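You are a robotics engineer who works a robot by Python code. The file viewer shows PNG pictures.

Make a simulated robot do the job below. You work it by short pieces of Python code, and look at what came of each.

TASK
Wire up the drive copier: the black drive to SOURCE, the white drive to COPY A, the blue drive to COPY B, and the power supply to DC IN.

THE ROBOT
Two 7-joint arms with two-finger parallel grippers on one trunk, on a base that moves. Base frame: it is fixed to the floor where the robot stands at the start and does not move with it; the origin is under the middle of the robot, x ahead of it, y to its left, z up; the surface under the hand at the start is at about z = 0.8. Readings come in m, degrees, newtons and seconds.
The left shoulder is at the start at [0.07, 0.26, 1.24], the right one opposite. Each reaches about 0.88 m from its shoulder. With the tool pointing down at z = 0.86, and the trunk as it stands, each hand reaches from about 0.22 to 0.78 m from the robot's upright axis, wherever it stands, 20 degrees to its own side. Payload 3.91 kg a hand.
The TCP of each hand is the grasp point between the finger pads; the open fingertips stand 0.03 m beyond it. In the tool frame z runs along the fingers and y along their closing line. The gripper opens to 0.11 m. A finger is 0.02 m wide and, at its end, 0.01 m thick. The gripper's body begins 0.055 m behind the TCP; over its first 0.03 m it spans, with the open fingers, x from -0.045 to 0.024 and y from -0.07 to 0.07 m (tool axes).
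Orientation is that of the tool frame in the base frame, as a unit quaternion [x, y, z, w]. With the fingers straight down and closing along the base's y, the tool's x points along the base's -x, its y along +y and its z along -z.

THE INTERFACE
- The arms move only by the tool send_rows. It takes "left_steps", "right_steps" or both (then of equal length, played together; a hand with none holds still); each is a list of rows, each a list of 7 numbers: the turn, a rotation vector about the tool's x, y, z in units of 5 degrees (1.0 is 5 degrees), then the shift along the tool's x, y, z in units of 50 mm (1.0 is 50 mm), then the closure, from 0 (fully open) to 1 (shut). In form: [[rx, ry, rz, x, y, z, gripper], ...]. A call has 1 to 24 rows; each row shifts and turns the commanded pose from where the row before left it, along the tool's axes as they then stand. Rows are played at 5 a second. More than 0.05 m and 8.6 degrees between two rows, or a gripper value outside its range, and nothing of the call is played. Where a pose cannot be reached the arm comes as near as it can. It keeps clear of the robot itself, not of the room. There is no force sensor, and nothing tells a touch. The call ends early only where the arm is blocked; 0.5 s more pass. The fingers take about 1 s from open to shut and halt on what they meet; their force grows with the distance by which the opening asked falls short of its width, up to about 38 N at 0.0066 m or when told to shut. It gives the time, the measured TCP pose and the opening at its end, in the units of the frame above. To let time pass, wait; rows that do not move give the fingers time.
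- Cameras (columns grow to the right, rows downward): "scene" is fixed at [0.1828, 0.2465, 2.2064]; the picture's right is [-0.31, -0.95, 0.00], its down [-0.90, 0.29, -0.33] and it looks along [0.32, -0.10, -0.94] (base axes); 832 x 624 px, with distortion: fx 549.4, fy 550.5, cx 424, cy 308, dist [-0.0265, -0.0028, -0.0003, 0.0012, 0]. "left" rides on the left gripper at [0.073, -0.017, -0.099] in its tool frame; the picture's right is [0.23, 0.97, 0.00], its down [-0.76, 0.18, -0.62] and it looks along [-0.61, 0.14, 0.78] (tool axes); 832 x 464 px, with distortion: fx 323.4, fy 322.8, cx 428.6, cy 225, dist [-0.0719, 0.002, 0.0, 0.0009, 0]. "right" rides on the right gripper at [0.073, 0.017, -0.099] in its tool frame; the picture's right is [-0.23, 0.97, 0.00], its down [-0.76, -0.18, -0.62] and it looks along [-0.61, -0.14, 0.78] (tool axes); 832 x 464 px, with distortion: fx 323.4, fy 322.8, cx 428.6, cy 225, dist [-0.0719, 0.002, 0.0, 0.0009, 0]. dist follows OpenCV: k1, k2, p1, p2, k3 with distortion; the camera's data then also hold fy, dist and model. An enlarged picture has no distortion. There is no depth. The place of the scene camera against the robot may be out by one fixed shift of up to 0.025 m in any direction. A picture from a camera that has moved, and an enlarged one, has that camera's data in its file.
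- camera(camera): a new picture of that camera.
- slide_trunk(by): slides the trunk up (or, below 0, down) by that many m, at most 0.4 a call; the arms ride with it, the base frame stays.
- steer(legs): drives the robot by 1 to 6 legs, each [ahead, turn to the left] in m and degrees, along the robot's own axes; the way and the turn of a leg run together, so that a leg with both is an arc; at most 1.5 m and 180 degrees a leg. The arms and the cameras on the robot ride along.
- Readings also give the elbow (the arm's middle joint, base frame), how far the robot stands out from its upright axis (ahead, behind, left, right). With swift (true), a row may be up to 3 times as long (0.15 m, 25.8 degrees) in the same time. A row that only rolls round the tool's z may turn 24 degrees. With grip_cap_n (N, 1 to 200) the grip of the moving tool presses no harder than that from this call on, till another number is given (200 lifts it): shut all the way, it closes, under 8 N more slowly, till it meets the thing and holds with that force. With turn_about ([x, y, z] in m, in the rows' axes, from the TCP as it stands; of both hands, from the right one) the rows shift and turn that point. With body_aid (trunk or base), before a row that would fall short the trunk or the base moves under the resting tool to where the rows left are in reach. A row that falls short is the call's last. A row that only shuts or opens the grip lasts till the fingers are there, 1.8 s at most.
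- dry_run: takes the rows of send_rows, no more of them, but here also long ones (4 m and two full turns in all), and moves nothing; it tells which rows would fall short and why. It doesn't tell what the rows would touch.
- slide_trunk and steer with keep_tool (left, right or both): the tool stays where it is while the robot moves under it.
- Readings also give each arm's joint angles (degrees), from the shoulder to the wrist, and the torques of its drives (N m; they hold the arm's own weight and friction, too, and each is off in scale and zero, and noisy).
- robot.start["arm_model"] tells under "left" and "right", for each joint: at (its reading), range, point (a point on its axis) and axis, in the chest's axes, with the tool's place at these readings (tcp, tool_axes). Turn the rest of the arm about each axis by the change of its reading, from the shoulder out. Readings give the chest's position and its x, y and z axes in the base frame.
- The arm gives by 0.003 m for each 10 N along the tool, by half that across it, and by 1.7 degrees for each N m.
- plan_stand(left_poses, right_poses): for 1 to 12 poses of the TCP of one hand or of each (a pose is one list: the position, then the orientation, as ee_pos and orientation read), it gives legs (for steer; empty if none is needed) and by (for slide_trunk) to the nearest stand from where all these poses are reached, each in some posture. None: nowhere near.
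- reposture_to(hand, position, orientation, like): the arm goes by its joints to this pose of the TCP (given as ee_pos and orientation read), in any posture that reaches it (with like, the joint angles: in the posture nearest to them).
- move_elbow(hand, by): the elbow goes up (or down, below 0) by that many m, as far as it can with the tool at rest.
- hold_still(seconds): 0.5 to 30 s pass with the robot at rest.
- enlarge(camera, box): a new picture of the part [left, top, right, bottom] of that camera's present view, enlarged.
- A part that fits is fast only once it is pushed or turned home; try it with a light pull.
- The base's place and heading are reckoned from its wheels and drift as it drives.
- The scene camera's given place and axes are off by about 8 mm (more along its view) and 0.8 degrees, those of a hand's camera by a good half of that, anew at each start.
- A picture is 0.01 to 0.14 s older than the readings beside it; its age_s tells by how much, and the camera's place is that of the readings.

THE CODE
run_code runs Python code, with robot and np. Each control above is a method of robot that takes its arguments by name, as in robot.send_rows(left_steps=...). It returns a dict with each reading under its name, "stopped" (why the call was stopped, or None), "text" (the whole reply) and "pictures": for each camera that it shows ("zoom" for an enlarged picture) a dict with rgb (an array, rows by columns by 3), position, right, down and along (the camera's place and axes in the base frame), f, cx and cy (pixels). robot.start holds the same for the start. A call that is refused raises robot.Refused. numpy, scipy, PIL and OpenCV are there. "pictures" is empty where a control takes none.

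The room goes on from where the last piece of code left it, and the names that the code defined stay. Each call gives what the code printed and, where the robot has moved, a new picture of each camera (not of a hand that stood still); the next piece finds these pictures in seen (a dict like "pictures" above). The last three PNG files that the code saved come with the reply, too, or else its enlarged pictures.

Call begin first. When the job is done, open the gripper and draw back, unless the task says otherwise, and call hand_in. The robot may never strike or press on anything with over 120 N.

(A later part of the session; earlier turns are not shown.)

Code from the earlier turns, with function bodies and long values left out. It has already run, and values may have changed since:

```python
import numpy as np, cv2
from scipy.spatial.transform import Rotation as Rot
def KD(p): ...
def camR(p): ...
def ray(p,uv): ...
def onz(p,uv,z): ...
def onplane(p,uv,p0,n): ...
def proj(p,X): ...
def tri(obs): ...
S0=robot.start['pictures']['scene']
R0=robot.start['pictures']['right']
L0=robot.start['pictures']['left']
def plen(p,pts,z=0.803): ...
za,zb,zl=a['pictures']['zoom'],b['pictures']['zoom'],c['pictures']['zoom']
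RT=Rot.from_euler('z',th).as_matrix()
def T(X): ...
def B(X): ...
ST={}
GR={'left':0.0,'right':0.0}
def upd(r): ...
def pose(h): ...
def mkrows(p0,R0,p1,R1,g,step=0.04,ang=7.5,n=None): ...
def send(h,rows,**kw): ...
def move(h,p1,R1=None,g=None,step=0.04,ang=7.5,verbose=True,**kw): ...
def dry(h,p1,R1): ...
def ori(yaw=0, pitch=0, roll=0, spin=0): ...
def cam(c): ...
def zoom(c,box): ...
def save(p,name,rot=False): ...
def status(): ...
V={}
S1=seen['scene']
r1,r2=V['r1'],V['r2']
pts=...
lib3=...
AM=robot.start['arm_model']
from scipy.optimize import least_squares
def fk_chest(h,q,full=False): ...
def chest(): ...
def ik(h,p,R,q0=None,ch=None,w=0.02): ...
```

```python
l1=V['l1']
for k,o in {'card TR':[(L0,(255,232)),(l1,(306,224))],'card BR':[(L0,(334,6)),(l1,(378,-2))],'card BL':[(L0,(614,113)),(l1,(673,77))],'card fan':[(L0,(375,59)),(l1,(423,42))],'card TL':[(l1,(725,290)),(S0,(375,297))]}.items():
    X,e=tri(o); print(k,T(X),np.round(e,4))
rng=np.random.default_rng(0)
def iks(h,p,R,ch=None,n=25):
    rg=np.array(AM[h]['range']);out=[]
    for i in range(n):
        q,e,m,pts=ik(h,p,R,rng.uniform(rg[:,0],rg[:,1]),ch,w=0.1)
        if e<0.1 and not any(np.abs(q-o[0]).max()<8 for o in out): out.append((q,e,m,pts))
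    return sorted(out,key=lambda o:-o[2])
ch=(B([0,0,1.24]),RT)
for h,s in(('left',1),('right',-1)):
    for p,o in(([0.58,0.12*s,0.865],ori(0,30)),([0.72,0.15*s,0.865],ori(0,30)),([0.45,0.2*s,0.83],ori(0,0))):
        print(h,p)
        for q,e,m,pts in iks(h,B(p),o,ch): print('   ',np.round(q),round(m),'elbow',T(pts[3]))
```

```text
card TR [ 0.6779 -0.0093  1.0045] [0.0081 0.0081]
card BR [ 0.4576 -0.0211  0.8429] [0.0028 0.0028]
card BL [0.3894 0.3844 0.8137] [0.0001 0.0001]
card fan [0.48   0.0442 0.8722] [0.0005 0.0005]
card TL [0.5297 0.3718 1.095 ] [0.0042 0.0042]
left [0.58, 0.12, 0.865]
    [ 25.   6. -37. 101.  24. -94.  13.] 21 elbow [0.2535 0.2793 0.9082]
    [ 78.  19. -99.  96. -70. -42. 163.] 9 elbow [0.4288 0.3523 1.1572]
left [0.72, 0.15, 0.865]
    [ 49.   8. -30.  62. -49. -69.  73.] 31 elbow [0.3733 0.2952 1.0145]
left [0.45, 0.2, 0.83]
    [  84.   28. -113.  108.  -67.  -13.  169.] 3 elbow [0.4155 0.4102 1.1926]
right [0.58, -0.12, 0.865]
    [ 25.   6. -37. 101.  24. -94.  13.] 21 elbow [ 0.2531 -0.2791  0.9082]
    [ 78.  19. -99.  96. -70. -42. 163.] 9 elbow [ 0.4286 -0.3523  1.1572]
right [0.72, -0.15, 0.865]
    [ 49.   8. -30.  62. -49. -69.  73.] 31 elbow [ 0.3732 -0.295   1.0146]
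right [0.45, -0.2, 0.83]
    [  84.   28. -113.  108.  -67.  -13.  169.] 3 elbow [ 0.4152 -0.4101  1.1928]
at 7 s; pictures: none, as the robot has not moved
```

```python
for cz in(1.33,1.41):
  ch=(B([0,0,cz]),RT)
  for p,o,nm in(([0.58,0.12,0.865],ori(0,30),'p30'),([0.58,-0.05,0.865],ori(0,30),'p30'),([0.72,0.15,0.865],ori(0,30),'p30'),([0.45,0.2,0.83],ori(0,0),'p0'),([0.45,0.2,0.83],ori(0,30),'p30'),([0.45,0.2,1.1],ori(0,30),'p30'),([0.83,0.2,0.83],ori(0,30),'p30'),([0.4,0.2,0.83],ori(0,0,0,170),'spin170'),([0.4,0.2,0.83],ori(0,0,0,-170),'spin-170')):
        print(cz,p,nm)
        for q,e,m,pts in iks('left',B(p),o,ch,12)[:2]: print('   ',np.round(q),round(m),'elbow',T(pts[3]),'wrist',T(pts[5]))
```

```text
1.33 [0.58, 0.12, 0.865] p30
    [ 28.  13. -38.  88. -38. -76.  77.] 36 elbow [0.2683 0.3244 1.0126] wrist [0.485  0.12   1.0295]
1.33 [0.58, -0.05, 0.865] p30
    [ 41.  -4. -59.  68. -29. -75.  88.] 19 elbow [0.3267 0.2079 1.0554] wrist [ 0.485  -0.05    1.0295]
1.33 [0.72, 0.15, 0.865] p30
    [ 51.   9. -50.  49. -36. -51.  76.] 32 elbow [0.3759 0.2976 1.1084] wrist [0.625  0.15   1.0295]
    [  83.  -23.  146.   54.   14.    1. -142.] 0 elbow [0.4187 0.1283 1.2591] wrist [0.625  0.15   1.0295]
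1.33 [0.45, 0.2, 0.83] p0
    [  68.   27. -105.   94.  -66.  -21.  155.] 17 elbow [0.3916 0.4067 1.1912] wrist [0.45 0.2  1.02]
    [   9.    4.  -20.   99.   24. -108.   -4.] 7 elbow [0.1598 0.2776 0.9615] wrist [0.45 0.2  1.02]
1.33 [0.45, 0.2, 0.83] p30
    [ 10.  29. -40. 110. -28. -75.  75.] 34 elbow [0.1511 0.426  0.9981] wrist [0.355  0.2    0.9945]
    [  4.  25. -35. 111. -13. -76.  54.] 33 elbow [0.1202 0.4014 0.981 ] wrist [0.355  0.2    0.9945]
1.33 [0.45, 0.2, 1.1] p30
    [ 118.   19. -128.  142.  -65.  -31. -154.] 2 elbow [0.4023 0.3603 1.4837] wrist [0.355  0.2    1.2645]
1.33 [0.83, 0.2, 0.83] p30
1.33 [0.4, 0.2, 0.83] spin170
    [  71.   28. -114.  105.  -62.  -25.   -5.] 22 elbow [0.3942 0.4109 1.2022] wrist [0.4  0.2  1.02]
    [  -0.   -5.   -2.  108.  -16. -109. -153.] 6 elbow [0.0996 0.2262 0.953 ] wrist [0.4  0.2  1.02]
1.33 [0.4, 0.2, 0.83] spin-170
    [  71.   28. -114.  105.  -62.  -25.  -25.] 22 elbow [0.3942 0.4109 1.2022] wrist [0.4  0.2  1.02]
    [   0.   -9.    5.  107.  -30. -109. -167.] 5 elbow [0.1032 0.2012 0.9564] wrist [0.4  0.2  1.02]
1.41 [0.58, 0.12, 0.865] p30
    [ 32.  16. -57.  75. -22. -61.  78.] 39 elbow [0.2828 0.3379 1.1053] wrist [0.485  0.12   1.0295]
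    [ 26.  12. -47.  76. -12. -64.  59.] 35 elbow [0.2523 0.3179 1.082 ] wrist [0.485  0.12   1.0295]
1.41 [0.58, -0.05, 0.865] p30
    [ 40.  -6. -69.  53. -15. -61.  82.] 17 elbow [0.3186 0.1896 1.132 ] wrist [ 0.485  -0.05    1.0295]
1.41 [0.72, 0.15, 0.865] p30
    [ 47.  -0. -40.  27. -14. -40.  48.] 23 elbow [0.3641 0.2375 1.1712] wrist [0.625  0.15   1.0295]
1.41 [0.45, 0.2, 0.83] p0
    [  7.  -1. -14.  85.  19. -92.  -5.] 22 elbow [0.1462 0.2474 1.0382] wrist [0.45 0.2  1.02]
    [ 52.  25. -91.  78. -64. -29. 136.] 20 elbow [0.3497 0.3932 1.1905] wrist [0.45 0.2  1.02]
1.41 [0.45, 0.2, 0.83] p30
    [ 10.  29. -53.  96.  -1. -62.  59.] 48 elbow [0.1507 0.4204 1.0752] wrist [0.355  0.2    0.9945]
1.41 [0.45, 0.2, 1.1] p30
    [ 104.   18. -131.  136.  -66.  -43. -156.] 8 elbow [0.4311 0.3562 1.4768] wrist [0.355  0.2    1.2645]
    [  24.   29.  -51.  135.   35. -113.   22.] 2 elbow [0.2289 0.4208 1.1048] wrist [0.355  0.2    1.2645]
1.41 [0.83, 0.2, 0.83] p30
1.41 [0.4, 0.2, 0.83] spin170
    [  55.   27. -103.   90.  -60.  -30.  -23.] 24 elbow [0.3531 0.4073 1.2041] wrist [0.4  0.2  1.02]
    [  5.   2. -28.  89.  62. -95. 155.] 17 elbow [0.1287 0.2621 1.0349] wrist [0.4  0.2  1.02]
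1.41 [0.4, 0.2, 0.83] spin-170
    [  55.   27. -103.   90.  -59.  -30.  -43.] 25 elbow [0.3531 0.4073 1.2042] wrist [0.4  0.2  1.02]
    [  4.   2. -26.  90.  56. -95. 140.] 20 elbow [0.1226 0.2629 1.0339] wrist [0.4  0.2  1.02]
at 7 s; pictures: none, as the robot has not moved
```

```python
upd(robot.slide_trunk(by=0.17)); status()
upd(robot.steer(legs=[[0,-15.3]])); status()
for h,s in(('left',1),('right',-1)):
    for q,e,m,pts in iks(h,B([0.62,0.25*s,1.27]),ori(0,65),None,15)[:3]: print('   ',np.round(q),round(m),'elbow',T(pts[3]),'wrist',T(pts[5]))
```

```text
left [0.4917 0.0546 1.3493] 0.11 [138.1, -15.6, -125.3, 81.4, -44.4, 52.0, -172.3] elbow [0.2766 0.2165 1.6642]
right [ 0.4504 -0.4213  1.3205] 0.1099 [15.1, 121.6, -6.9, 130.1, -70.1, 21.0, 145.6] elbow [ 0.2005 -0.5483  1.6055]
[-0.0016, -0.0026, -0.0] [0.0013, -0.0, 1.4093] [-0.92, 0.02] [0.538, 0.284, 0.33, 0.668]
left [ 0.4889 -0.0777  1.3488] 0.11 [138.1, -15.7, -125.3, 81.4, -44.4, 52.1, -172.3] elbow [0.3238 0.136  1.6642]
right [ 0.3213 -0.5252  1.3193] 0.1099 [15.2, 121.6, -6.9, 130.1, -70.1, 21.1, 145.6] elbow [ 0.0457 -0.5837  1.6082]
[-0.0007, -0.0032, -15.5] [0.001, 0.0005, 1.4094] [-0.92, 0.02] [0.537, 0.284, 0.33, 0.668]
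    [ 32.  15. -23. 124.  36. -88.  -9.] 20 elbow [0.2922 0.3436 1.1116] wrist [0.4478 0.25   1.3503]
    [  99.   43. -100.  123.  -65.  -60.  160.] 12 elbow [0.368  0.4948 1.4493] wrist [0.4478 0.2501 1.3503]
    [-64. 144.  53. 124. -49. -58. 166.] 2 elbow [0.3687 0.4629 1.532 ] wrist [0.4478 0.2501 1.3503]
    [ 32.  13. -22. 124.  37. -88. -11.] 20 elbow [ 0.2904 -0.3371  1.1105] wrist [ 0.4478 -0.25    1.3502]
    [ 97.  43. -98. 123. -65. -60. 158.] 14 elbow [ 0.3645 -0.4962  1.444 ] wrist [ 0.4478 -0.2501  1.3502]
at 12 s; pictures: scene, right, left
```

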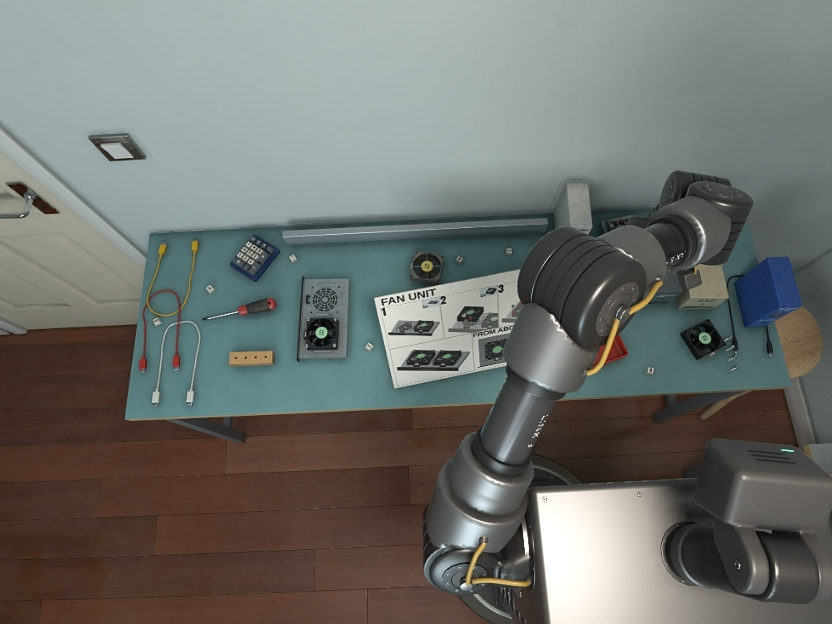

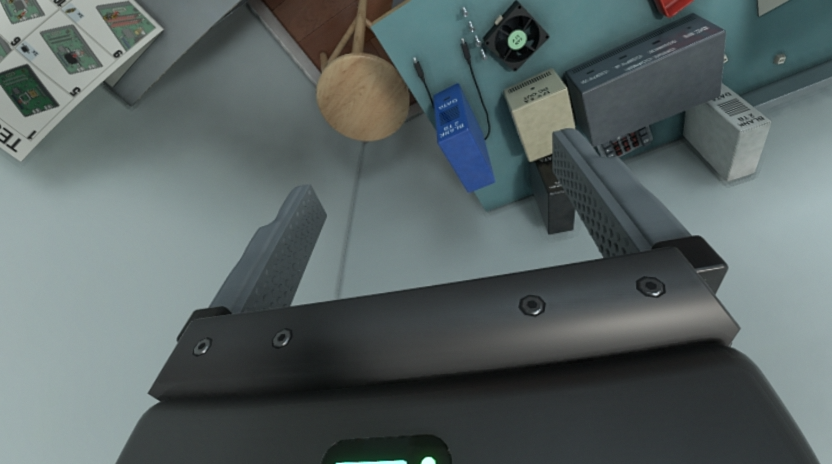

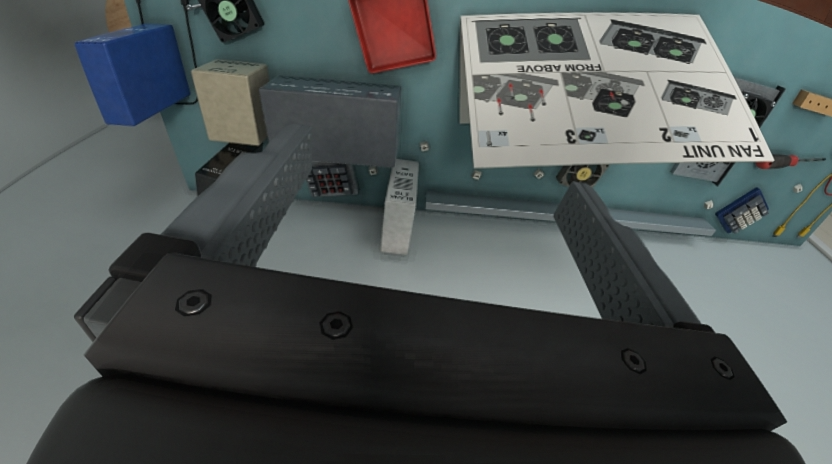

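```python
sr=seen['right']; V['r3']=sr; V['l2']=seen['left']
print('bench corner',T(onz(sr,(133,106),0.8)),T(onz(sr,(243,0),0.8)),T(onz(seen['scene'],(803,446),0.8)))
print('card2',T(onz(sr,(163,29),0.8)),T(onz(sr,(21,160),1.0)))
def repost(h,p,R,like):
    r=upd(robot.reposture_to(hand=h,position=[float(x) for x in p],orientation=[float(x) for x in Rot.from_matrix(R).as_quat()],like=[float(x) for x in like]))
    print(r['stopped']); return r
repost('left',B([0.60,0.22,1.27]),ori(0,65),[32,15,-23,124,36,-88,-9]); status()
```

```text
bench corner [ 0.2213 -1.1284  0.8   ] [ 0.2183 -0.7829  0.8   ] [ 0.1927 -0.6757  0.8   ]
card2 [ 0.1714 -0.936   0.8   ] [ 0.1604 -1.1854  1.    ]
None
left [0.6002 0.2193 1.2701] 0.11 [126.3, 16.8, -145.0, 127.3, -48.0, -58.1, -168.2] elbow [0.3821 0.3483 1.6079]
right [ 0.3213 -0.5257  1.3192] 0.1099 [15.2, 121.7, -6.9, 130.0, -70.1, 21.1, 145.6] elbow [ 0.0457 -0.5837  1.6082]
[-0.0006, -0.0032, -15.5] [0.0009, -0.0003, 1.4095] [-0.92, 0.02] [0.631, 0.284, 0.426, 0.668]
at 14 s; pictures: scene, left
```

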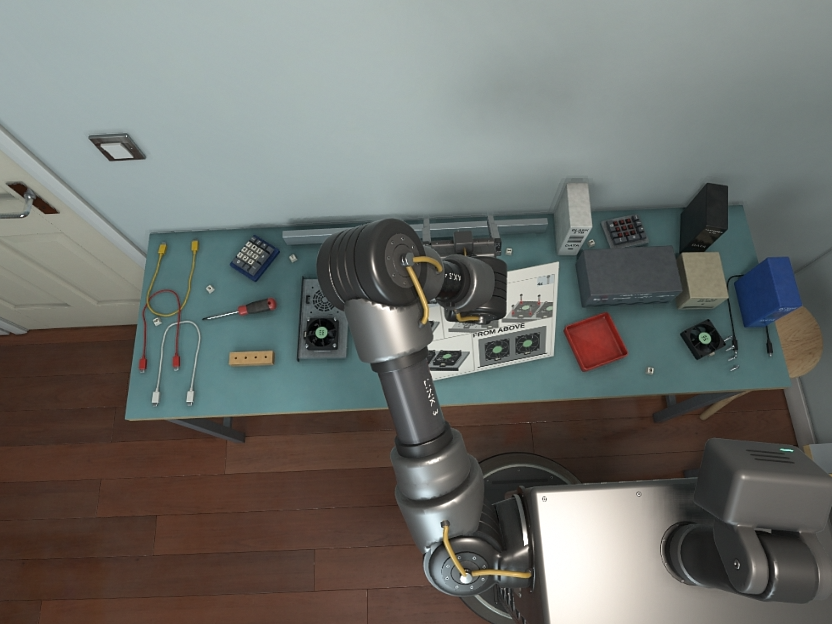

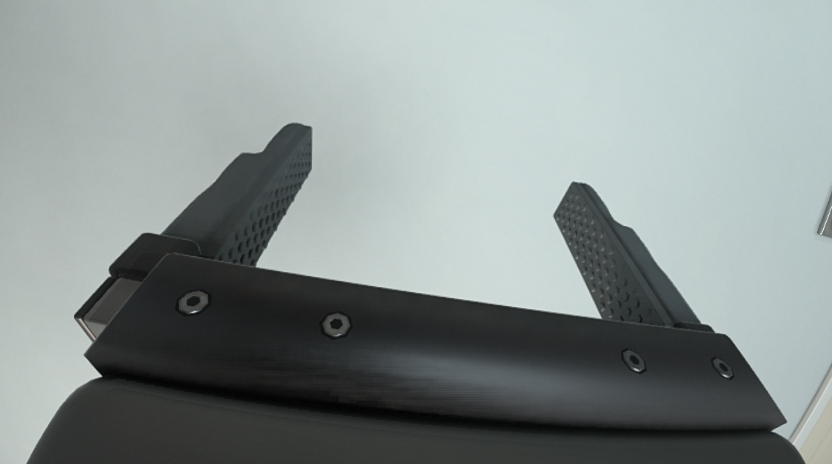

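```python
def fk(h,q):
    c_,Rc=chest();P,R_,pts=fk_chest(h,q,True);return Rc@P+c_,Rc@R_,pts@Rc.T+c_
def showpath(h,qs,n=5):
    for qa,qb in zip(qs[:-1],qs[1:]):
        for t in np.linspace(0,1,n+1)[1:]:
            q=np.array(qa)*(1-t)+np.array(qb)*t;P,R_,pts=fk(h,q);print(np.round(q),'tcp',T(P),'z',T(R_[:,2]),'elb',T(pts[3]))
qL=[ST['left_joint angles'],[99,43,-100,123,-60,-60,0],[60,45,-60,123,0,-75,0],[32,15,-23,124,36,-88,-9]]
showpath('left',qL,4)
print()
qR=[ST['right_joint angles'],[30,85,-30,125,-50,-30,100],[45,45,-50,123,0,-75,30],[32,15,-23,124,36,-88,-9]]
showpath('right',qR,4)
```

```text
[ 119.   23. -134.  126.  -51.  -59. -126.] tcp [0.6012 0.197  1.26  ] z [ 0.8958 -0.0596 -0.4406] elb [0.3928 0.3885 1.5663]
[ 113.   30. -122.  125.  -54.  -59.  -84.] tcp [0.6056 0.1914 1.2604] z [ 0.8946 -0.088  -0.4381] elb [0.3934 0.425  1.5257]
[ 106.   36. -111.  124.  -57.  -60.  -42.] tcp [0.6138 0.2049 1.2673] z [ 0.9019 -0.0802 -0.4244] elb [0.3847 0.4607 1.4866]
[  99.   43. -100.  123.  -60.  -60.    0.] tcp [0.623  0.2377 1.2769] z [ 0.9128 -0.0362 -0.4069] elb [0.3672 0.4949 1.4509]
[ 89.  44. -90. 123. -45. -64.   0.] tcp [0.6268 0.1925 1.2881] z [ 0.9342 -0.1471 -0.325 ] elb [0.3682 0.4972 1.4058]
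[ 80.  44. -80. 123. -30. -68.   0.] tcp [0.6324 0.1783 1.3094] z [ 0.9583 -0.1676 -0.2314] elb [0.3619 0.5001 1.3615]
[ 70.  44. -70. 123. -15. -71.   0.] tcp [0.6394 0.1956 1.3292] z [ 0.9811 -0.1056 -0.1624] elb [0.3485 0.5038 1.3191]
[ 60.  45. -60. 123.   0. -75.   0.] tcp [0.644  0.2401 1.3382] z [ 0.9897  0.0148 -0.1423] elb [0.3284 0.508  1.2798]
[ 53.  38. -51. 123.   9. -78.  -2.] tcp [0.6419 0.2221 1.3461] z [ 0.9879  0.0109 -0.1549] elb [0.3356 0.4707 1.2359]
[ 46.  30. -42. 124.  18. -82.  -4.] tcp [0.6384 0.2219 1.339 ] z [ 0.9773  0.0194 -0.2111] elb [0.3315 0.4308 1.1916]
[ 39.  22. -32. 124.  27. -85.  -7.] tcp [0.6322 0.2342 1.3137] z [ 0.9519  0.0226 -0.3055] elb [0.3165 0.389  1.1495]
[ 32.  15. -23. 124.  36. -88.  -9.] tcp [0.6198 0.252  1.2695] z [ 0.9061  0.0058 -0.4232] elb [0.2915 0.3458 1.1121]

[ 19. 113. -13. 129. -65.   8. 134.] tcp [ 0.3668 -0.5296  1.2846] z [ 0.354  -0.0108 -0.9352] elb [ 0.0523 -0.6122  1.5506]
[ 23. 103. -18. 128. -60.  -4. 123.] tcp [ 0.4131 -0.5245  1.2533] z [ 0.515   0.0117 -0.8571] elb [ 0.0658 -0.6306  1.4927]
[ 26.  94. -24. 126. -55. -17. 111.] tcp [ 0.4583 -0.5103  1.227 ] z [ 0.6462  0.0122 -0.763 ] elb [ 0.0873 -0.6385  1.4354]
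[ 30.  85. -30. 125. -50. -30. 100.] tcp [ 0.5006 -0.4875  1.2058] z [ 0.7449 -0.0099 -0.6671] elb [ 0.116  -0.6359  1.3811]
[ 34.  75. -35. 124. -38. -41.  82.] tcp [ 0.5539 -0.433   1.2165] z [ 0.868   0.0241 -0.496 ] elb [ 0.1537 -0.6214  1.328 ]
[ 38.  65. -40. 124. -25. -52.  65.] tcp [ 0.5924 -0.3808  1.2336] z [ 0.9346  0.0085 -0.3557] elb [ 0.1959 -0.5952  1.2829]
[ 41.  55. -45. 124. -12. -64.  48.] tcp [ 0.6165 -0.3295  1.2496] z [ 0.9595 -0.0349 -0.2797] elb [ 0.2402 -0.5582  1.2474]
[ 45.  45. -50. 123.   0. -75.  30.] tcp [ 0.6271 -0.2755  1.2603] z [ 0.9568 -0.0737 -0.2813] elb [ 0.2841 -0.5118  1.2226]
[ 42.  38. -43. 123.   9. -78.  20.] tcp [ 0.6305 -0.2583  1.2817] z [ 0.9599 -0.0696 -0.2716] elb [ 0.2945 -0.4746  1.191 ]
[ 38.  30. -36. 124.  18. -82.  10.] tcp [ 0.6299 -0.2524  1.2911] z [ 0.9524 -0.0669 -0.2975] elb [ 0.2985 -0.4343  1.1614]
[ 35.  22. -30. 124.  27. -85.   1.] tcp [ 0.6258 -0.2531  1.287 ] z [ 0.9345 -0.0512 -0.3523] elb [ 0.2966 -0.3917  1.1348]
[ 32.  15. -23. 124.  36. -88.  -9.] tcp [ 0.6181 -0.2557  1.2697] z [ 0.906  -0.0118 -0.4231] elb [ 0.2891 -0.3473  1.1121]
at 14 s; pictures: none, as the robot has not moved
```

```python
def gotoq(h,q):
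    P,R_,_=fk(h,q); r=repost(h,P,R_,q); print(h,ST[h+'_joint angles'],T(ST[h+'_ee_pos'])); return np.abs(np.array(ST[h+'_joint angles'])-q).max()
for q in [[113,30,-122,125,-54,-59,-84]]+qL[1:]:
    if gotoq('left',q)>35: print('differs');break
for q in qR[1:]:
    if gotoq('right',q)>35: print('differs');break
status()
```

```text
None
left [111.3, 30.9, -119.1, 124.7, -56.4, -58.9, -84.1] [0.6078 0.1889 1.2673]
None
left [101.2, 42.4, -103.3, 122.9, -58.4, -59.6, 1.0] [0.6223 0.2364 1.2757]
None
left [75.6, 48.6, -75.8, 122.8, -16.2, -74.6, 27.1] [0.6443 0.2409 1.3384]
None
left [92.1, 43.4, -89.7, 122.9, -71.6, -61.0, 158.7] [0.6178 0.2501 1.2686]
differs
None
right [25.1, 83.8, -24.5, 124.8, -51.1, -30.8, 99.6] [ 0.5017 -0.4882  1.2035]
None
right [60.2, 50.3, -66.1, 122.9, -16.7, -74.9, 58.2] [ 0.6264 -0.2759  1.2619]
None
right [92.0, 43.8, -90.4, 122.9, -70.1, -61.3, 157.5] [ 0.6177 -0.2555  1.2714]
differs
left [0.6194 0.2503 1.269 ] 0.11 [91.1, 43.7, -89.7, 122.8, -70.2, -61.8, 157.2] elbow [0.3664 0.4983 1.4173]
right [ 0.6177 -0.2555  1.2714] 0.1099 [92.0, 43.8, -90.4, 122.9, -70.1, -61.3, 157.5] elbow [ 0.3626 -0.5028  1.4219]
[-0.0006, -0.0032, -15.5] [-0.001, 0.0, 1.4138] [-0.92, 0.02] [0.65, 0.284, 0.564, 0.565]
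at 30 s; pictures: scene, right, left
```

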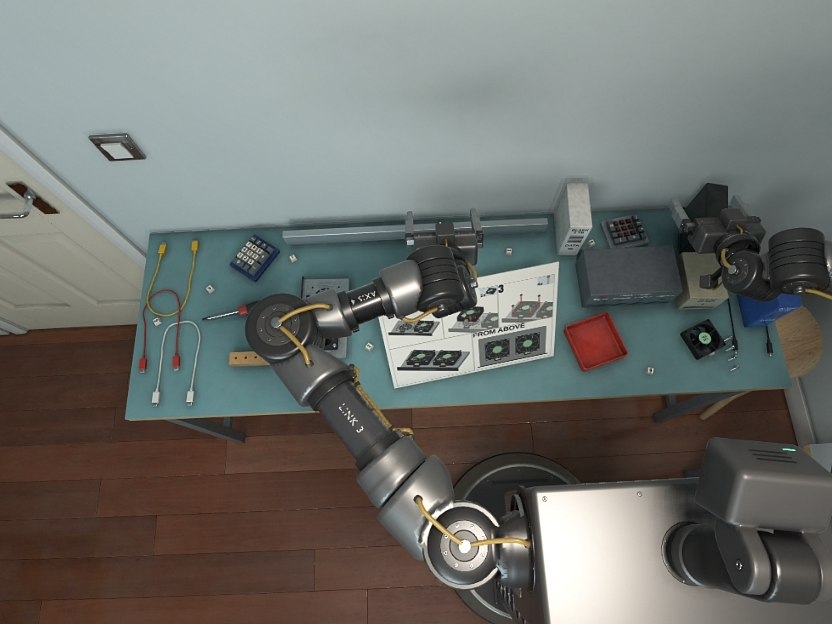

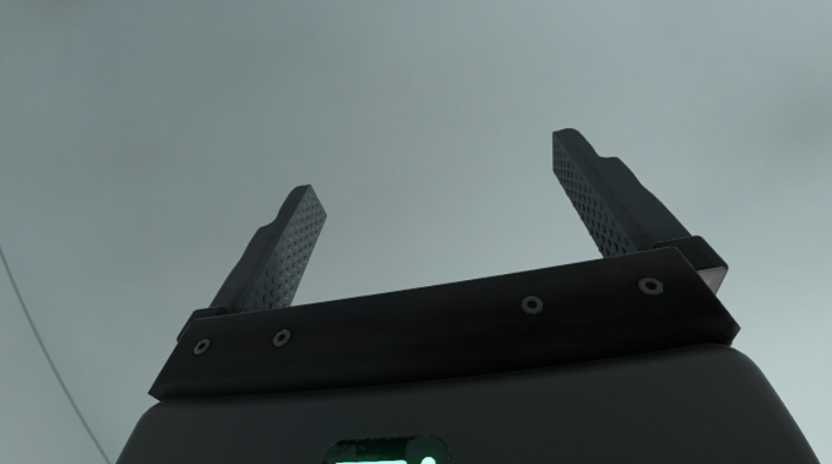

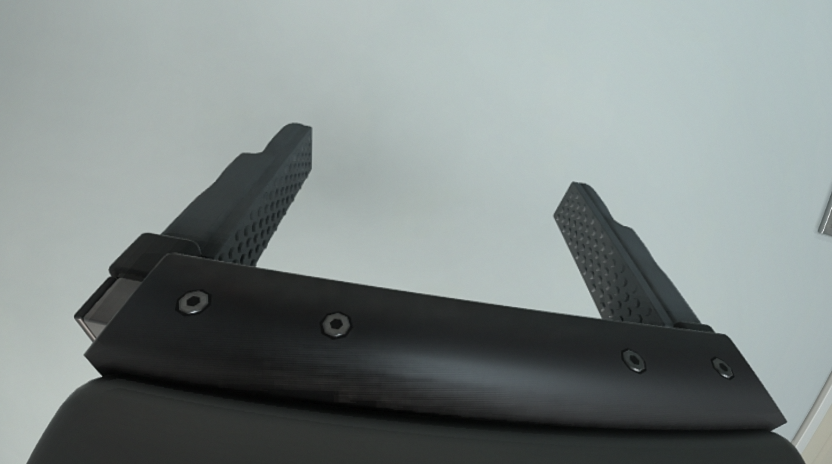

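```python
lib4=r'''
class Short(Exception): pass
def move(h,p1,R1=None,g=None,step=0.04,ang=7.5,verbose=True,check=True,**kw):
    p0,R0_=pose(h)
    if R1 is None:R1=R0_
    if g is not None: GR[h]=g
    p1=np.array(p1,float)
    if check:
        t=dry(h,p1,R1)
        if not t.startswith('every row'): raise Short(t)
    r=send(h,mkrows(p0,R0_,p1,R1,GR[h],step,ang),**kw)
    p,R=pose(h)
    if verbose: print(h,'at T',T(p),'err mm',np.round(T(p-p1)*1000,1),'deg',np.round(np.degrees(Rot.from_matrix(R@R1.T).as_rotvec()),2),'w',ST[h+'_width'],'q',np.round(ST[h+'_joint angles']))
    if r['stopped']: raise Short(str(r['stopped']))
    return r
'''
open('lib4.py','w').write(lib4); exec(lib4)
l2=V['l2']
cp={'TR':[(l2,(473,166)),(l1,(306,224))],'TL':[(l2,(773,161)),(l1,(725,290))],'BL':[(l2,(700,15)),(l1,(673,77)),(L0,(614,113))],'BR':[(l2,(461,14)),(L0,(334,6))]}
CARD={}
for k,o in cp.items():
    X,e=tri(o); CARD[k]=X; print(k,T(X),np.round(e,4))
for k,o in {'white top front L':[(l2,(416,202)),(r1,(779,255)),(r2,(822,162))],'white top back L':[(l2,(408,254)),(r2,(782,273))],'white top back R':[(l2,(380,253)),(r2,(735,279))]}.items():
    X,e=tri(o); print(k,T(X),np.round(e,4))
print(l2.keys())
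```

```text
TR [ 0.605  -0.0056  1.076 ] [0.0014 0.0014]
TL [0.5428 0.424  1.0655] [0.0011 0.0011]
BL [0.3902 0.3783 0.8251] [0.0037 0.002  0.0019]
BR [ 0.4569 -0.0271  0.8246] [0.0018 0.0018]
white top front L [ 0.754  -0.0716  0.9599] [0.0041 0.001  0.0032]
white top back L [ 0.8837 -0.0766  0.9612] [0.0016 0.0016]
white top back R [ 0.8799 -0.1344  0.9644] [0.0016 0.0016]
dict_keys(['position', 'right', 'down', 'along', 'f', 'cx', 'cy', 'fy', 'dist', 'model', 'age_s', 'rgb'])
at 30 s; pictures: none, as the robot has not moved
```

```python
lib5=r'''
def _nom(p,pos,quat):
    Rt=Rot.from_quat(quat).as_matrix()
    return Rt.T@(np.array(p['position'])-pos),Rt.T@camR(p)
CN={}
for h,s in(('left',-1),('right',1)):
    c_,R_=_nom(robot.start['pictures'][h],np.array(robot.start[h+'_ee_pos']),robot.start[h+'_orientation'])
    CN[h]=(c_,R_)
def lookpose(h,tgt,dist,R,uv=(428,130)):
    c_,Rc=CN[h];d=Rc@np.array([(uv[0]-428.6)/323.4,(uv[1]-225)/322.8,1]);d/=np.linalg.norm(d)
    return np.array(tgt)-R@(c_+dist*d)
def shot(h,box=None):
    p=zoom(h,box) if box is not None else cam(h)
    p=dict(p);p['h']=h;p['tool']=pose(h);return p
'''
open('lib5.py','w').write(lib5); exec(lib5)
print(CN)
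CAL={'left':[],'right':[]}
tg=B([0.56,-0.38,0.84])
seq=[(0,20,0),(0,5,0),(20,5,0),(40,5,0),(60,0,0),(45,-10,10),(20,-10,15),(0,0,15),(-20,5,5),(-40,5,0),(-30,15,-10),(-10,15,-15),(10,20,-10)]
for y,p_,r_ in seq:
    R_=ori(y,p_,r_);P=lookpose('right',tg,0.35,R_)
    tip=P+R_[:,2]*0.03
    print((y,p_,r_),T(P),T(tip)[2])
```

```text
{'left': (array([ 0.0745, -0.0168, -0.0994]), array([[ 0.2284, -0.7596, -0.609 ],
       [ 0.9736,  0.1795,  0.1412],
       [ 0.002 , -0.6251,  0.7805]])), 'right': (array([ 0.0729,  0.0171, -0.099 ]), array([[-0.2296, -0.7615, -0.6061],
       [ 0.9733, -0.1782, -0.1449],
       [ 0.0023, -0.6232,  0.7821]]))}
(0, 20, 0) [ 0.4311 -0.3655  1.0327] 1.004539989447577
(0, 5, 0) [ 0.4853 -0.3655  1.0595] 1.029648362747354
(20, 5, 0) [ 0.4849 -0.3919  1.0595] 1.029648362747354
(40, 5, 0) [ 0.4935 -0.4169  1.0595] 1.029648362747354
(60, 0, 0) [ 0.5198 -0.4206  1.0652] 1.035205709055608
(45, -10, 10) [ 0.5675 -0.4091  1.0704] 1.041284239781224
(20, -10, 15) [ 0.5613 -0.4283  1.0672] 1.0387082880467016
(0, 0, 15) [ 0.5048 -0.4243  1.0613] 1.03230728645464
(-20, 5, 5) [ 0.4882 -0.3589  1.06  ] 1.030190510497223
(-40, 5, 0) [ 0.5121 -0.3209  1.0595] 1.029648362747354
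(-30, 15, -10) [ 0.4881 -0.2812  1.0376] 1.0090915638881464
(-10, 15, -15) [ 0.4616 -0.295   1.0326] 1.0045662222346763
(10, 20, -10) [ 0.4247 -0.3554  1.0273] 0.9995222416461482
at 30 s; pictures: none, as the robot has not moved
```

```python
def runviews(h,tg,seq,dist):
    for y,p_,r_ in seq:
        R_=ori(y,p_,r_);P=lookpose(h,tg,dist,R_)
        try: move(h,P,R_)
        except Short as e:
            print((y,p_,r_),'skip',str(e)[:150]);continue
        upd(robot.hold_still(seconds=0.5))
        CAL[h].append(shot(h,[168,0,688,290]))
move('right',B([0.48,-0.36,1.14]),ori(0,30))
runviews('right',tg,seq,0.35)
def sheet(ims,name,cols=3,sc=0.5,rot=True):
    ims=[cv2.resize(np.ascontiguousarray((p['rgb'] if isinstance(p,dict) else p)[::-1,::-1] if rot else (p['rgb'] if isinstance(p,dict) else p)),None,fx=sc,fy=sc,interpolation=cv2.INTER_AREA) for p in ims]
    H=max(i.shape[0] for i in ims);W=max(i.shape[1] for i in ims);rows=(len(ims)+cols-1)//cols
    o=np.zeros((H*rows,W*cols,3),np.uint8)
    for k,i in enumerate(ims): o[k//cols*H:k//cols*H+i.shape[0],k%cols*W:k%cols*W+i.shape[1]]=i
    save(o,name)
sheet(CAL['right'],'cal.png')
```

```text
right at T [ 0.4794 -0.3609  1.1398] err mm [-0.6 -0.9 -0.2] deg [-0.12  0.06 -0.21] w 0.1099 q [  90.   62. -100.  130.  -68.  -34.  152.]
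right at T [ 0.4315 -0.366   1.034 ] err mm [ 0.4 -0.5  1.3] deg [ 0.15 -0.35  0.28] w 0.1099 q [  75.   62. -103.  124.  -58.  -37.  142.]
right at T [ 0.4844 -0.3639  1.0583] err mm [-1.   1.6 -1.2] deg [-0.3   0.41 -0.25] w 0.1099 q [  83.   52. -101.  106.  -73.  -12.  143.]
right at T [ 0.4857 -0.3926  1.0587] err mm [ 0.8 -0.7 -0.8] deg [ 0.15 -0.16  0.01] w 0.1099 q [  83.   56. -101.  104.  -70.  -10.  116.]
right at T [ 0.493  -0.4185  1.0603] err mm [-0.5 -1.7  0.8] deg [-0.06  0.06  0.26] w 0.1099 q [  84.   57. -102.   99.  -69.   -6.   90.]
right at T [ 0.5196 -0.4202  1.0653] err mm [-0.2  0.4  0.1] deg [-0.12 -0.3  -0.03] w 0.1099 q [  87.   51. -105.   90.  -73.   -2.   68.]
right at T [ 0.5683 -0.4085  1.0694] err mm [ 0.8  0.6 -1. ] deg [ 0.2  -0.09  0.13] w 0.1099 q [  91.   31. -121.   57.  -78.   24.   69.]
right at T [ 0.5584 -0.4298  1.067 ] err mm [-2.9 -1.4 -0.2] deg [-0.18  0.29 -0.16] w 0.1099 q [  91.   34. -122.   52.  -76.   34.   85.]
right at T [ 0.5054 -0.424   1.0613] err mm [0.6 0.3 0. ] deg [-0.05 -0.16 -0.15] w 0.1099 q [  90.   58. -109.   90.  -63.   13.  123.]
right at T [ 0.4897 -0.3581  1.0605] err mm [1.5 0.8 0.5] deg [-0.09 -0.13  0.28] w 0.1099 q [  88.   53. -106.  108.  -68.  -10.  163.]
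(-40, 5, 0) skip right hand would fall short: row 2 (row 2: joint 5, 7 at its end (1 is at the shoulder); short by 0.023 m and 11.0 degrees; another posture of the arm
(-30, 15, -10) skip right hand would fall short: row 1, 2 (row 1: joint 5, 7 at its end (1 is at the shoulder); short by 0.015 m and 4.0 degrees; another posture of the a
(-10, 15, -15) skip right hand would fall short: row 2 (row 2: joint 5, 7 at its end (1 is at the shoulder); short by 0.035 m and 11.0 degrees; another posture of the arm
right at T [ 0.4233 -0.3556  1.0266] err mm [-1.4 -0.2 -0.7] deg [-0.23  0.1  -0.14] w 0.1099 q [  82.   54. -112.  128.  -68.  -43.  148.]
at 50 s; pictures: scene, right, cal.png
```

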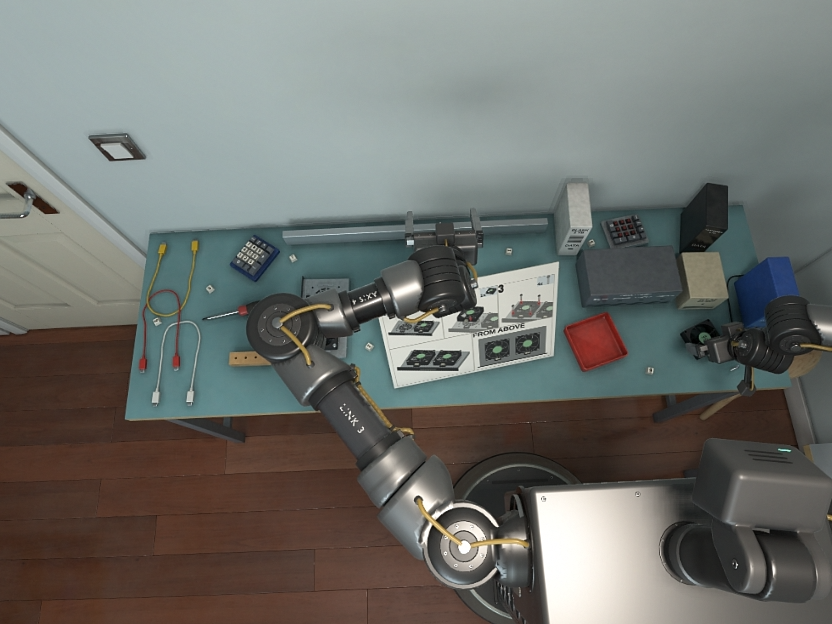

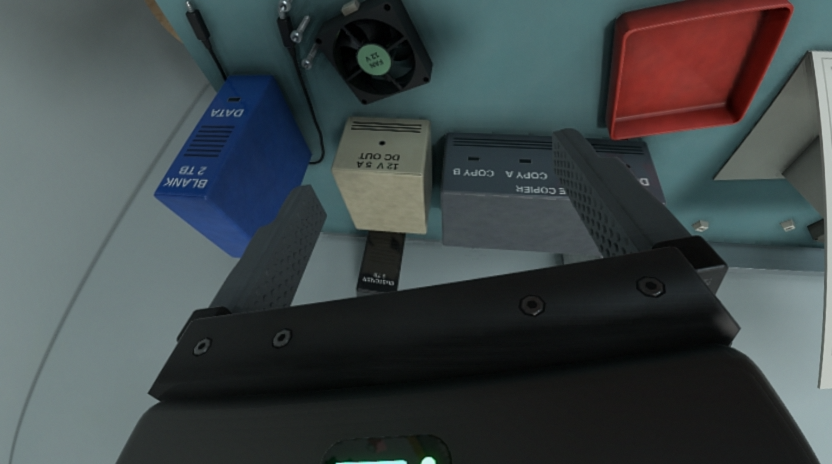

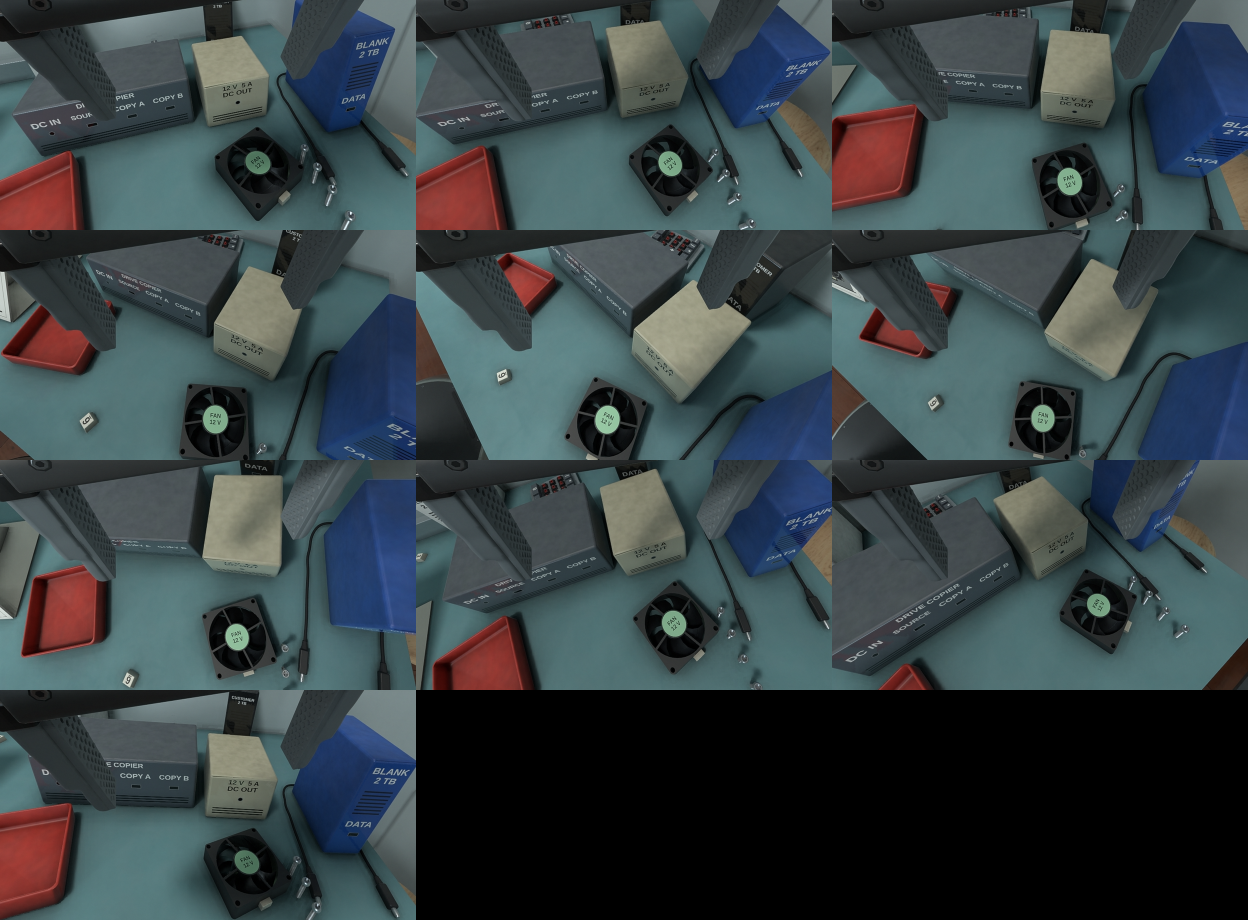

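```python
move('right',B([0.50,-0.45,1.12]),ori(0,25))
tgl=B([0.50,0.14,0.95])
seq=[(0,25,0),(0,10,0),(-20,10,0),(-40,10,0),(-55,15,0),(-35,25,-10),(-10,10,-15),(10,10,-10),(25,10,0),(10,15,15),(-15,15,15),(-20,0,5)]
for y,p_,r_ in seq:
    R_=ori(y,p_,r_);P=lookpose('left',tgl,0.33,R_)
    tip=P+R_[:,2]*0.03
    print((y,p_,r_),T(P),T(tip)[2],ik('left',P,R_)[1:3])
```

```text
right at T [ 0.4998 -0.4502  1.1216] err mm [-0.2 -0.2  1.6] deg [-0.06 -0.29 -0.01] w 0.1099 q [  89.   71. -100.  115.  -60.  -22.  129.]
(0, 25, 0) [0.3698 0.1294 1.1165] 1.0893228906596721 (np.float64(9.971790441441726), np.float64(2.842170943040401e-14))
(0, 10, 0) [0.4173 0.1294 1.1445] 1.1149985326348226 (np.float64(7.484779676799139), np.float64(2.842170943040401e-14))
(-20, 10, 0) [0.4187 0.1583 1.1445] 1.1149985326348226 (np.float64(0.8712321024687986), np.float64(1.4210854715202004e-14))
(-40, 10, 0) [0.4298 0.185  1.1445] 1.1149985326348226 (np.float64(2.6458980835822423e-05), np.float64(13.496744170312525))
(-55, 15, 0) [0.4343 0.2153 1.1366] 1.1076177846989192 (np.float64(2.0450996642321635e-05), np.float64(13.5615641387312))
(-35, 25, -10) [0.4039 0.2298 1.1158] 1.0890508875732017 (np.float64(3.40284099307426e-05), np.float64(6.373977266008495))
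(-10, 10, -15) [0.4255 0.1938 1.1407] 1.1121257192000735 (np.float64(3.765843146350738e-05), np.float64(5.047295391586459))
(10, 10, -10) [0.4145 0.1486 1.1434] 1.1143364588538955 (np.float64(8.15805276038627), np.float64(2.842170943040401e-14))
(25, 10, 0) [0.4295 0.0954 1.1445] 1.1149985326348226 (np.float64(15.018420995851148), np.float64(1.4210854715202004e-14))
(10, 15, 15) [0.4123 0.0651 1.1275] 1.0994977136948574 (np.float64(13.514561645685099), np.float64(1.4210854715202004e-14))
(-15, 15, 15) [0.3889 0.1091 1.1275] 1.0994977136948574 (np.float64(8.61661660180978), np.float64(2.842170943040401e-14))
(-20, 0, 5) [0.4455 0.1295 1.1542] 1.1243508342731634 (np.float64(2.7290124875757526e-05), np.float64(0.4096972257695768))
at 51 s; pictures: scene, right
```

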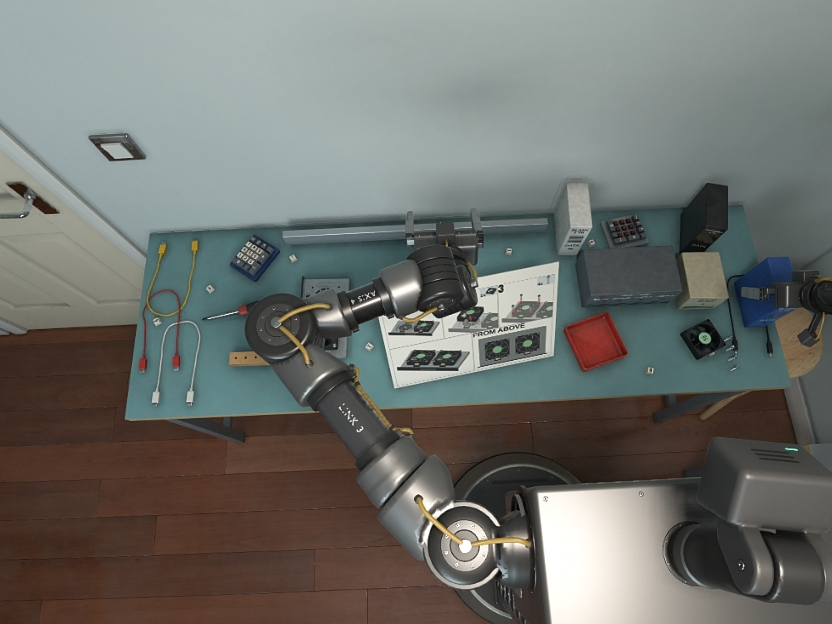

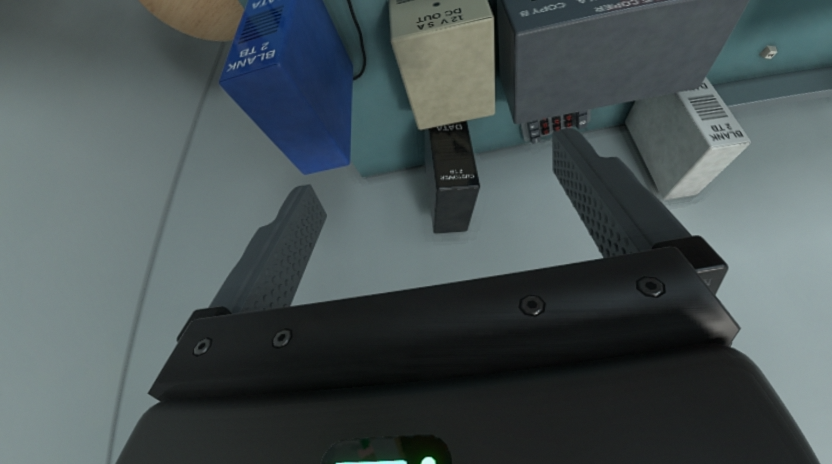

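```python
tgl=B([0.49,0.22,0.95])
move('left',B([0.50,0.28,1.20]),ori(-20,35))
seq=[(-20,25,-10),(-10,12,-12),(-25,10,0),(-45,10,0),(-65,10,0),(-80,0,0),(-60,0,15),(-35,0,10),(-35,15,15),(-45,25,0),(-45,15,-15),(-25,5,-15)]
runviews('left',tgl,seq,0.34)
sheet(CAL['left'],'cal.png')
```

```text
left at T [0.4985 0.2798 1.2008] err mm [-1.5 -0.2  0.8] deg [ 0.04 -0.17  0.18] w 0.11 q [ 90.  57. -87. 133. -71. -27. 142.]
(-20, 25, -10) skip left hand would fall short: row 2 (row 2: joint 3, 4 at its end (1 is at the shoulder); short by 0.017 m and 1.0 degrees; the last pose is in reach wi
left at T [0.4033 0.2665 1.1472] err mm [ 1.5  0.1 -0.6] deg [-0.04  0.21 -0.02] w 0.11 q [ 91.  56. -93. 138. -73.  -9. 162.]
left at T [0.4054 0.247  1.1529] err mm [-0.1  0.2 -0.1] deg [-0.11 -0.36 -0.23] w 0.11 q [ 103.   43. -109.  139.  -73.  -10.  159.]
left at T [0.4194 0.2747 1.1529] err mm [-0.3  0.6 -0.1] deg [-0.01  0.06  0.16] w 0.11 q [ 106.   50. -112.  134.  -68.   -5.  127.]
left at T [0.4422 0.295  1.1532] err mm [-0.2  0.1  0.2] deg [ 0.46  0.13 -0.26] w 0.11 q [ 106.   52. -112.  125.  -67.    1.   97.]
left at T [0.469  0.2674 1.1652] err mm [-0.8 -1.2  0. ] deg [-0.02 -0.49  0.36] w 0.11 q [ 109.   38. -115.  118.  -72.    6.   88.]
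left at T [0.4058 0.2323 1.1572] err mm [-0.7  1.2  2.3] deg [-0.43  0.04 -0.25] w 0.11 q [ 112.   25. -122.  140.  -72.  -14.  141.]
left at T [0.4216 0.2103 1.1591] err mm [ 1.5  0.7 -0.8] deg [0.26 0.26 0.08] w 0.11 q [ 111.   22. -120.  131.  -71.   -1.  159.]
(-35, 15, 15) skip left hand would fall short: row 1 (row 1: joint 3, 4 at its end (1 is at the shoulder); short by 0.021 m and 6.0 degrees; the last pose is in reach wi
left at T [0.384  0.3099 1.1247] err mm [-0.7  0.8  1.4] deg [0.14 0.09 0.08] w 0.11 q [ 102.   69. -119.  141.  -51.  -20.  108.]
left at T [0.4432 0.3211 1.1416] err mm [-0.2 -1.1  0.7] deg [ 0.   -0.48 -0.31] w 0.11 q [ 107.   61. -119.  118.  -56.   12.  105.]
left at T [0.4466 0.2885 1.1551] err mm [ 1.7 -0.3 -0.6] deg [0.18 0.39 0.04] w 0.11 q [ 108.   53. -116.  120.  -61.   12.  133.]
at 71 s; pictures: scene, left, cal.png
```

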